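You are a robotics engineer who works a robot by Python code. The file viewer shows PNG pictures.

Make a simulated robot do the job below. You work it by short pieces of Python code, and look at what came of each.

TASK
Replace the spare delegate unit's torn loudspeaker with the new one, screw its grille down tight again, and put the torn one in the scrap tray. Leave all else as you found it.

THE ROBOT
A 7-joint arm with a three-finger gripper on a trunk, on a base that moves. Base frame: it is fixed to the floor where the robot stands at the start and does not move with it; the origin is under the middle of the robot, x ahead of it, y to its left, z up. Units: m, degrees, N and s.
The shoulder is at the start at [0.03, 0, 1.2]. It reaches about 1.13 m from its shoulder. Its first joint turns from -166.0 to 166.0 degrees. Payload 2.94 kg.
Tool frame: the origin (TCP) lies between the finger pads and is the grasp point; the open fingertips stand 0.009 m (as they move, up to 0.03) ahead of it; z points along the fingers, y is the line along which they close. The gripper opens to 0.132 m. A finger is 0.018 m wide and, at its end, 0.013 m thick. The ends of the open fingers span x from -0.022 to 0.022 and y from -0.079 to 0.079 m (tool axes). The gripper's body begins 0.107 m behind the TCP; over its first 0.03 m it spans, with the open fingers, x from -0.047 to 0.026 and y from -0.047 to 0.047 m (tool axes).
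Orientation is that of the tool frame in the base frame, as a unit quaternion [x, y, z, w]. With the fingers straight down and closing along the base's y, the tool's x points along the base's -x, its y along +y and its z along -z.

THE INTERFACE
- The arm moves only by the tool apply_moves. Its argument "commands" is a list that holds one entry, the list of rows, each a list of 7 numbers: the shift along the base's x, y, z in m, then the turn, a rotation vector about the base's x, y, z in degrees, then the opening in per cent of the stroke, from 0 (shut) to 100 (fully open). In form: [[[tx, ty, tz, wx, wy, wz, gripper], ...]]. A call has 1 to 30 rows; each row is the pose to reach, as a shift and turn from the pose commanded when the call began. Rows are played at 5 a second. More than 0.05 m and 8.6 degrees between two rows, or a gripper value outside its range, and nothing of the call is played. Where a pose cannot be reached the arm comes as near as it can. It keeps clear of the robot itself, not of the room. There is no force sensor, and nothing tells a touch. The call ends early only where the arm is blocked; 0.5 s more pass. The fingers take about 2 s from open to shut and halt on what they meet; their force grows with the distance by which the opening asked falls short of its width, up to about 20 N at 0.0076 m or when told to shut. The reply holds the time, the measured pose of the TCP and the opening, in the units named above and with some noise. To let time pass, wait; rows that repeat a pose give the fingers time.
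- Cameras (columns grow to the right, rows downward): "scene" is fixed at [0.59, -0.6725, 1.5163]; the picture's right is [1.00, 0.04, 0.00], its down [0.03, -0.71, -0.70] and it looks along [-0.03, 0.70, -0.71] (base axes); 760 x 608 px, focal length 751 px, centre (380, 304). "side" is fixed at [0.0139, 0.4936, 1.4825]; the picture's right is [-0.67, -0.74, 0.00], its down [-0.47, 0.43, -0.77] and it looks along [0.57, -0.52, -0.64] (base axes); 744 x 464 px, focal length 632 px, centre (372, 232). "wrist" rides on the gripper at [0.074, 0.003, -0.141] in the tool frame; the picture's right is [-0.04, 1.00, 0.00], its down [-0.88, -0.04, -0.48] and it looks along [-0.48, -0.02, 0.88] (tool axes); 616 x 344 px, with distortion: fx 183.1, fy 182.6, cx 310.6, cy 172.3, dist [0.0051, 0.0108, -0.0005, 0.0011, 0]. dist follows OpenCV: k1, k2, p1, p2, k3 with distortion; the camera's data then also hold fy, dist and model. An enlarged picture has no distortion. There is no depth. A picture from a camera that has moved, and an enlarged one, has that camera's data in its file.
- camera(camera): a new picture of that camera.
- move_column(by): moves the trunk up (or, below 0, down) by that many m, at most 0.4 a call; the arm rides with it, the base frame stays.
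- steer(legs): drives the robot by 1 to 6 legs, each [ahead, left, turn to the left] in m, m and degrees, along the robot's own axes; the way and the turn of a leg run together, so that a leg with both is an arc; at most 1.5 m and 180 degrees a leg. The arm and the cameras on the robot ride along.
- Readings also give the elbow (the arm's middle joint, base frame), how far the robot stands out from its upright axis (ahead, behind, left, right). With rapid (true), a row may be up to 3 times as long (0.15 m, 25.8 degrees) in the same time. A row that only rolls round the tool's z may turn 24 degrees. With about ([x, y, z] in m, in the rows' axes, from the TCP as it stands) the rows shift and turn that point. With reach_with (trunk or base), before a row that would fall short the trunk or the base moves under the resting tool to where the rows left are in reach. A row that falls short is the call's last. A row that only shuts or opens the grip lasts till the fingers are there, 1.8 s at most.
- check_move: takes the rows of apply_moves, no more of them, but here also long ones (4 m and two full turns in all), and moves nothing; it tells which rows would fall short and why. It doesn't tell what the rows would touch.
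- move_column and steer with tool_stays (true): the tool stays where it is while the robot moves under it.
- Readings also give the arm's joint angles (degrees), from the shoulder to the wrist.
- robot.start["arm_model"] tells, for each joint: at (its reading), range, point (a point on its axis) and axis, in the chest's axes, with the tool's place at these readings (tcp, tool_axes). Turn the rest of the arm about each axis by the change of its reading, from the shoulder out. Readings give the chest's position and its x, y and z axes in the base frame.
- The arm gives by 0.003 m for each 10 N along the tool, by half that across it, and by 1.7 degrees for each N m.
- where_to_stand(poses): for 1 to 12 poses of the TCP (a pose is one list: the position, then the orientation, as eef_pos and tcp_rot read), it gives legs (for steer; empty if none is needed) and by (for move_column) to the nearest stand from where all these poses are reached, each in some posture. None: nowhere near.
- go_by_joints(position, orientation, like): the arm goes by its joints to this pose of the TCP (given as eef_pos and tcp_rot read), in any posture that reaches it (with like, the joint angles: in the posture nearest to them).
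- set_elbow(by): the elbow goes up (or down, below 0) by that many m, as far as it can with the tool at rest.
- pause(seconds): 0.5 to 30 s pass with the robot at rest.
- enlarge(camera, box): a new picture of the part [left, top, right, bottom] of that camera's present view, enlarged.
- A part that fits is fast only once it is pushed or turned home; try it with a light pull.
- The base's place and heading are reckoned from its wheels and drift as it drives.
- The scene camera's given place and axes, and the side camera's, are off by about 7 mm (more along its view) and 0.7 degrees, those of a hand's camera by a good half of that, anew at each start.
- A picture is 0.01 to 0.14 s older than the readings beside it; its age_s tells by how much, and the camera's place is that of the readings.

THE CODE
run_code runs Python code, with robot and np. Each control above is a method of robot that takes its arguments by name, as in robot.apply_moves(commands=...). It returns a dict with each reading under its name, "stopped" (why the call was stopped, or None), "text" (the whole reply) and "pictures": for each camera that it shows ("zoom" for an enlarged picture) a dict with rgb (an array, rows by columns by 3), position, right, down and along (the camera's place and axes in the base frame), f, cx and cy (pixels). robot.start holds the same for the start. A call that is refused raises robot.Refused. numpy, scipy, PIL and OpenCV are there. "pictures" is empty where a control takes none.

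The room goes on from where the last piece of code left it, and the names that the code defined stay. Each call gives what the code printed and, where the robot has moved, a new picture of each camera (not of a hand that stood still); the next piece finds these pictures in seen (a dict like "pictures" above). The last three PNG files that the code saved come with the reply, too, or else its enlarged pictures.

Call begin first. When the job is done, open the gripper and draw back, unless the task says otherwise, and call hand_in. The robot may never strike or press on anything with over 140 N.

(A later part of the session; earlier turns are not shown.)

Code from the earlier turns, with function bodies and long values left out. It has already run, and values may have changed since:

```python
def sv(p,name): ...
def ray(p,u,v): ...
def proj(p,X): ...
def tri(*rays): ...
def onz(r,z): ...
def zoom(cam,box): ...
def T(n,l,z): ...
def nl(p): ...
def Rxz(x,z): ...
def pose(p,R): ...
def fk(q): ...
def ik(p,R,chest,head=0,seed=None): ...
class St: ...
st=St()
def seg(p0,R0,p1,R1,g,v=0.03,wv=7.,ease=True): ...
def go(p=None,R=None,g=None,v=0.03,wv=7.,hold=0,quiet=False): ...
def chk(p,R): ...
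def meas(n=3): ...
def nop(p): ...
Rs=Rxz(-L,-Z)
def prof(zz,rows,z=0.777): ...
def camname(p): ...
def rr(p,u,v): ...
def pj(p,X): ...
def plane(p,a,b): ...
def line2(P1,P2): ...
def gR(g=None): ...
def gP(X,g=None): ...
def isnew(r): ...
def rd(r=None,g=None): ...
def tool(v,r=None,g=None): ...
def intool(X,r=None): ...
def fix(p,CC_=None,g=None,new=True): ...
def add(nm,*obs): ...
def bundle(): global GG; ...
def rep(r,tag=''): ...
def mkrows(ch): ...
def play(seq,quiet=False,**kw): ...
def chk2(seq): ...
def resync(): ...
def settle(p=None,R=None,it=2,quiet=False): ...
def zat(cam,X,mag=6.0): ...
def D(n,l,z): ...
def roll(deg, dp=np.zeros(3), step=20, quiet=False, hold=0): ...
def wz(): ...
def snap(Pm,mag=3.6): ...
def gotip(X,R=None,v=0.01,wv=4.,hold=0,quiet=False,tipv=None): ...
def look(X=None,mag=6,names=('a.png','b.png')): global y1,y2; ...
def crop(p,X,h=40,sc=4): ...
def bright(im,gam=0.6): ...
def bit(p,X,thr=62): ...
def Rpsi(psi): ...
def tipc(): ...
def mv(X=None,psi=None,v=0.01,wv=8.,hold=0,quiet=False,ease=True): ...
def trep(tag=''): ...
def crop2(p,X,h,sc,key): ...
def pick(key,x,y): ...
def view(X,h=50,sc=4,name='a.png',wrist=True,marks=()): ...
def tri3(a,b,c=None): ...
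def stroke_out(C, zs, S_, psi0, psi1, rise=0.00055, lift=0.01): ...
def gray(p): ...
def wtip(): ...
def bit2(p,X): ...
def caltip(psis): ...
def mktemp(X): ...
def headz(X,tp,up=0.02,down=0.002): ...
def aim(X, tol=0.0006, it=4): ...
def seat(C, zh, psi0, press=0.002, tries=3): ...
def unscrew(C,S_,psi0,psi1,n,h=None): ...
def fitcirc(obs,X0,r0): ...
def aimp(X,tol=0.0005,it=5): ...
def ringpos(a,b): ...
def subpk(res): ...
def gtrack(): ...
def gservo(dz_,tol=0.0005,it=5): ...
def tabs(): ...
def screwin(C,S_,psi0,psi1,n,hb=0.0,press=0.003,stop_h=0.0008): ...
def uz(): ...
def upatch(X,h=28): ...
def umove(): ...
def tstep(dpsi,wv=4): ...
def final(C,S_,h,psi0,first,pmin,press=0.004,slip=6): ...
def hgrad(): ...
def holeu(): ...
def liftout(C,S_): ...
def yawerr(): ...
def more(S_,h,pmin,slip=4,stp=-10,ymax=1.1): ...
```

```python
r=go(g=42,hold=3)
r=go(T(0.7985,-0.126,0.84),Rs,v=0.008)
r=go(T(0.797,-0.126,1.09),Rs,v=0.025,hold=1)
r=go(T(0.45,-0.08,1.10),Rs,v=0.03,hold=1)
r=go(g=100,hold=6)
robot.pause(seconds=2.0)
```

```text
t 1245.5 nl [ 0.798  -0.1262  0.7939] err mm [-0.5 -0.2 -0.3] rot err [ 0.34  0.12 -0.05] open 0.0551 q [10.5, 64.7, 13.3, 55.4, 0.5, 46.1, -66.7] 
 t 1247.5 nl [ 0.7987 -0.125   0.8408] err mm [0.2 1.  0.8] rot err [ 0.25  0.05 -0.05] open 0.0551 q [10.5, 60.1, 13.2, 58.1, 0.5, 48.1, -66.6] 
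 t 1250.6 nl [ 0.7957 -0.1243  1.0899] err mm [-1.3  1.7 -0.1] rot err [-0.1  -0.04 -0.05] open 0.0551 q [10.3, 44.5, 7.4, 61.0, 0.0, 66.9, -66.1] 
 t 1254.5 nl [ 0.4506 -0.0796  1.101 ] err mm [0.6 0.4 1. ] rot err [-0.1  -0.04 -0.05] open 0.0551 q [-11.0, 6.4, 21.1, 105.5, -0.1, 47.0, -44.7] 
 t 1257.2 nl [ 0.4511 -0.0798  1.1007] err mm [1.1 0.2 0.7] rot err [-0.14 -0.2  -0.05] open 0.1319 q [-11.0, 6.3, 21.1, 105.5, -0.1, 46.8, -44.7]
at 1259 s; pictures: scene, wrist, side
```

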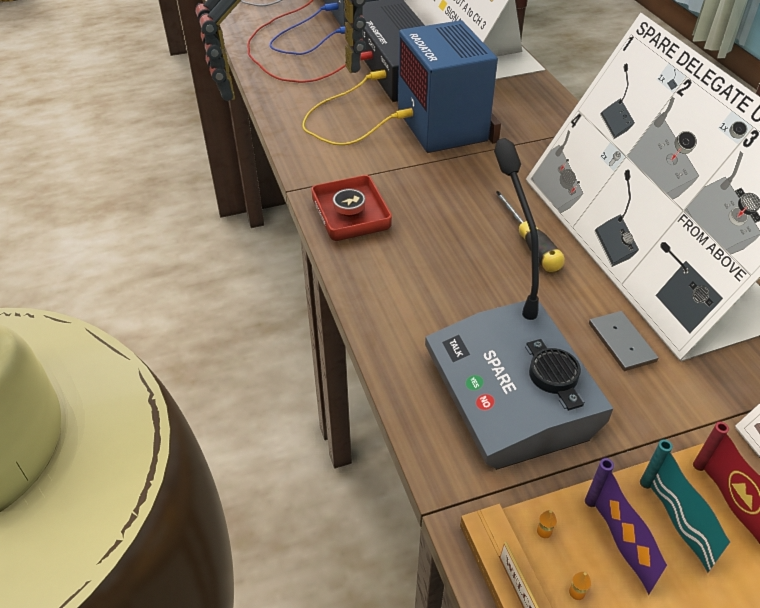

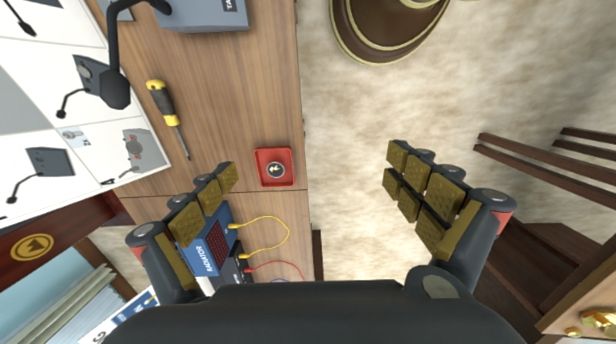

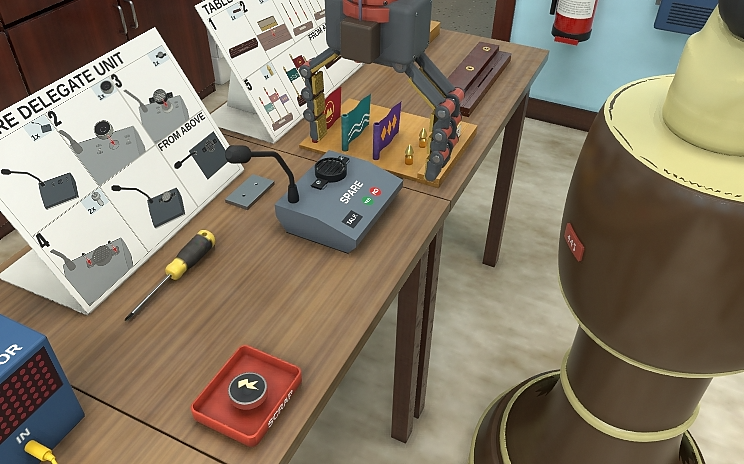

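```python
from PIL import Image
s0=robot.start['pictures']
now={c:robot.camera(camera=c)['pictures'][c] for c in ('scene','side')}
Image.fromarray(np.hstack([s0['scene']['rgb'],now['scene']['rgb']]).astype('uint8')).save('a.png')
Image.fromarray(np.hstack([s0['side']['rgb'],now['side']['rgb']]).astype('uint8')).save('b.png')
z1=zoom('scene',[495,325,615,421]);z2=zoom('side',[270,135,394,212])
h=min(z1['rgb'].shape[0],z2['rgb'].shape[0])
A=np.zeros((608,760+744,3),'uint8');A[:z1['rgb'].shape[0],:z1['rgb'].shape[1]]=z1['rgb'];A[:z2['rgb'].shape[0],760:760+z2['rgb'].shape[1]]=z2['rgb']
Image.fromarray(A).save('c.png')
```

```text
at 1259 s; pictures: a.png, b.png, c.png
```

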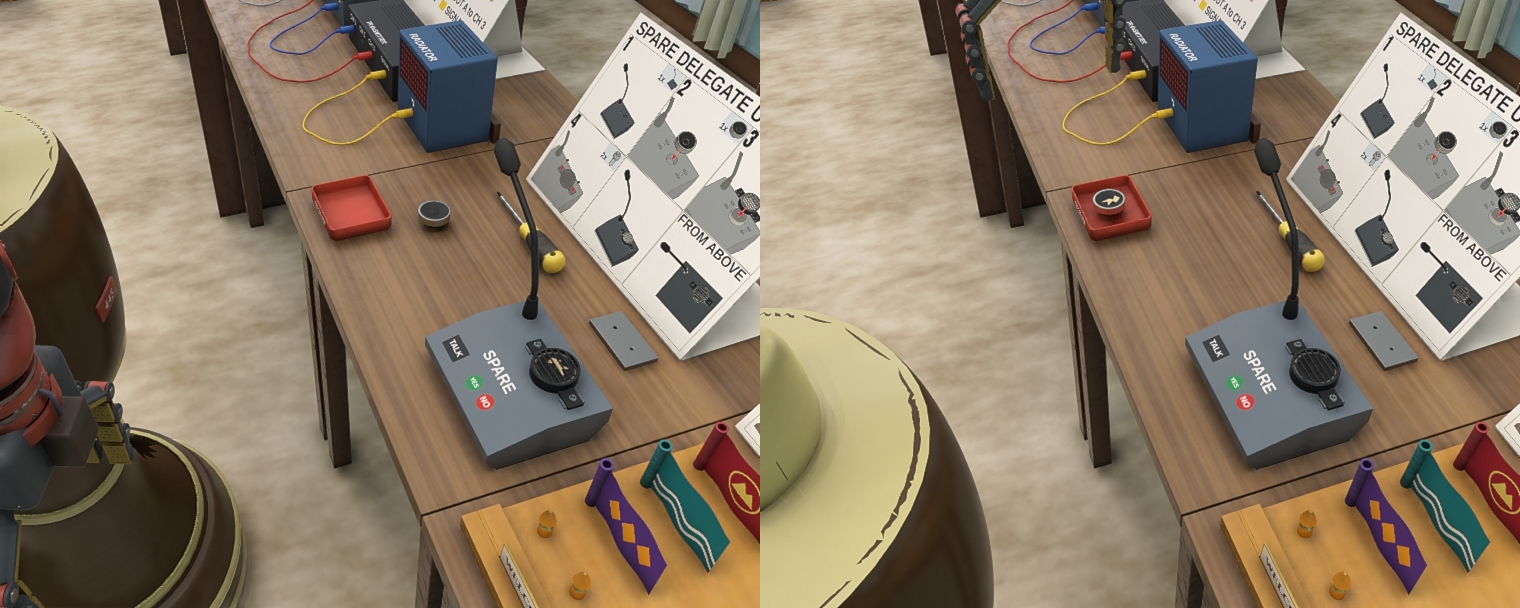

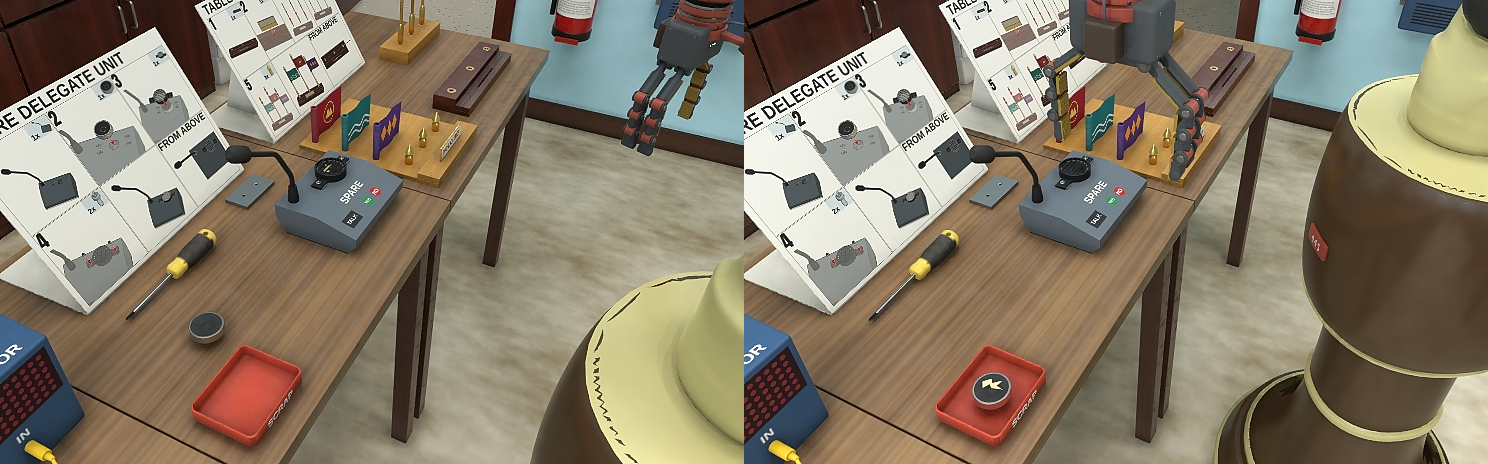

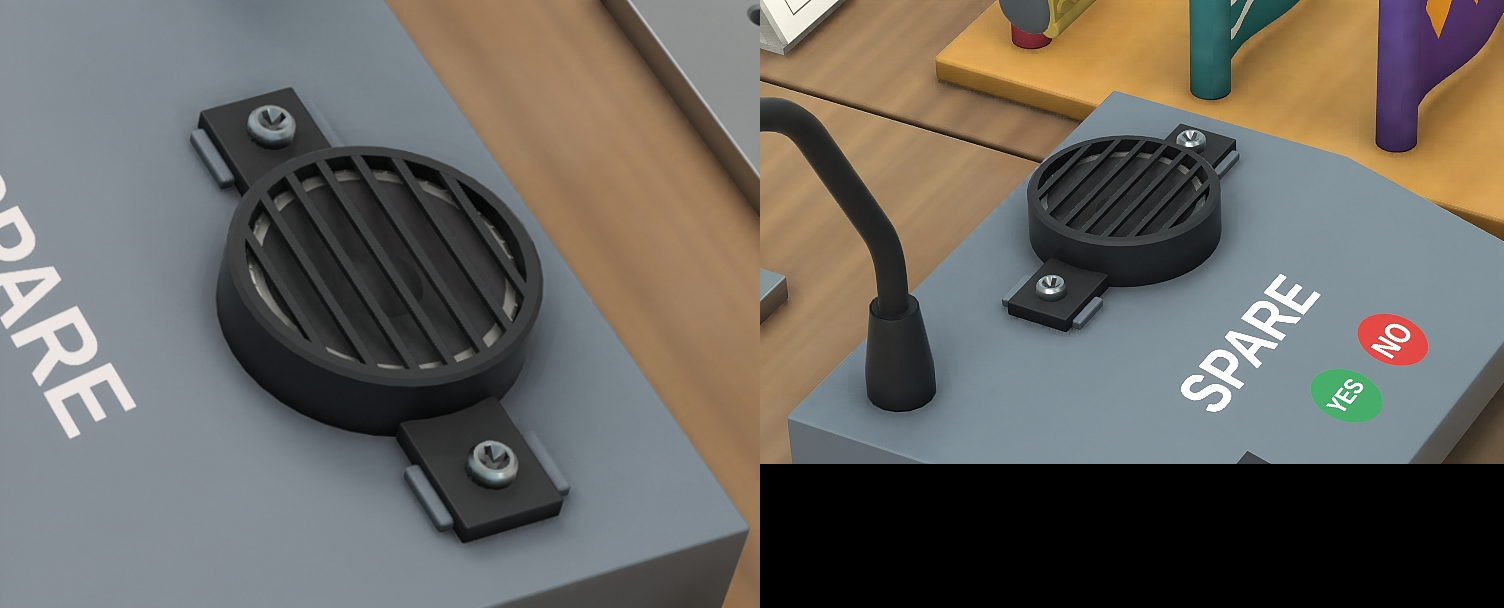

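Request:
hand_in()

```text
Handed in.
```

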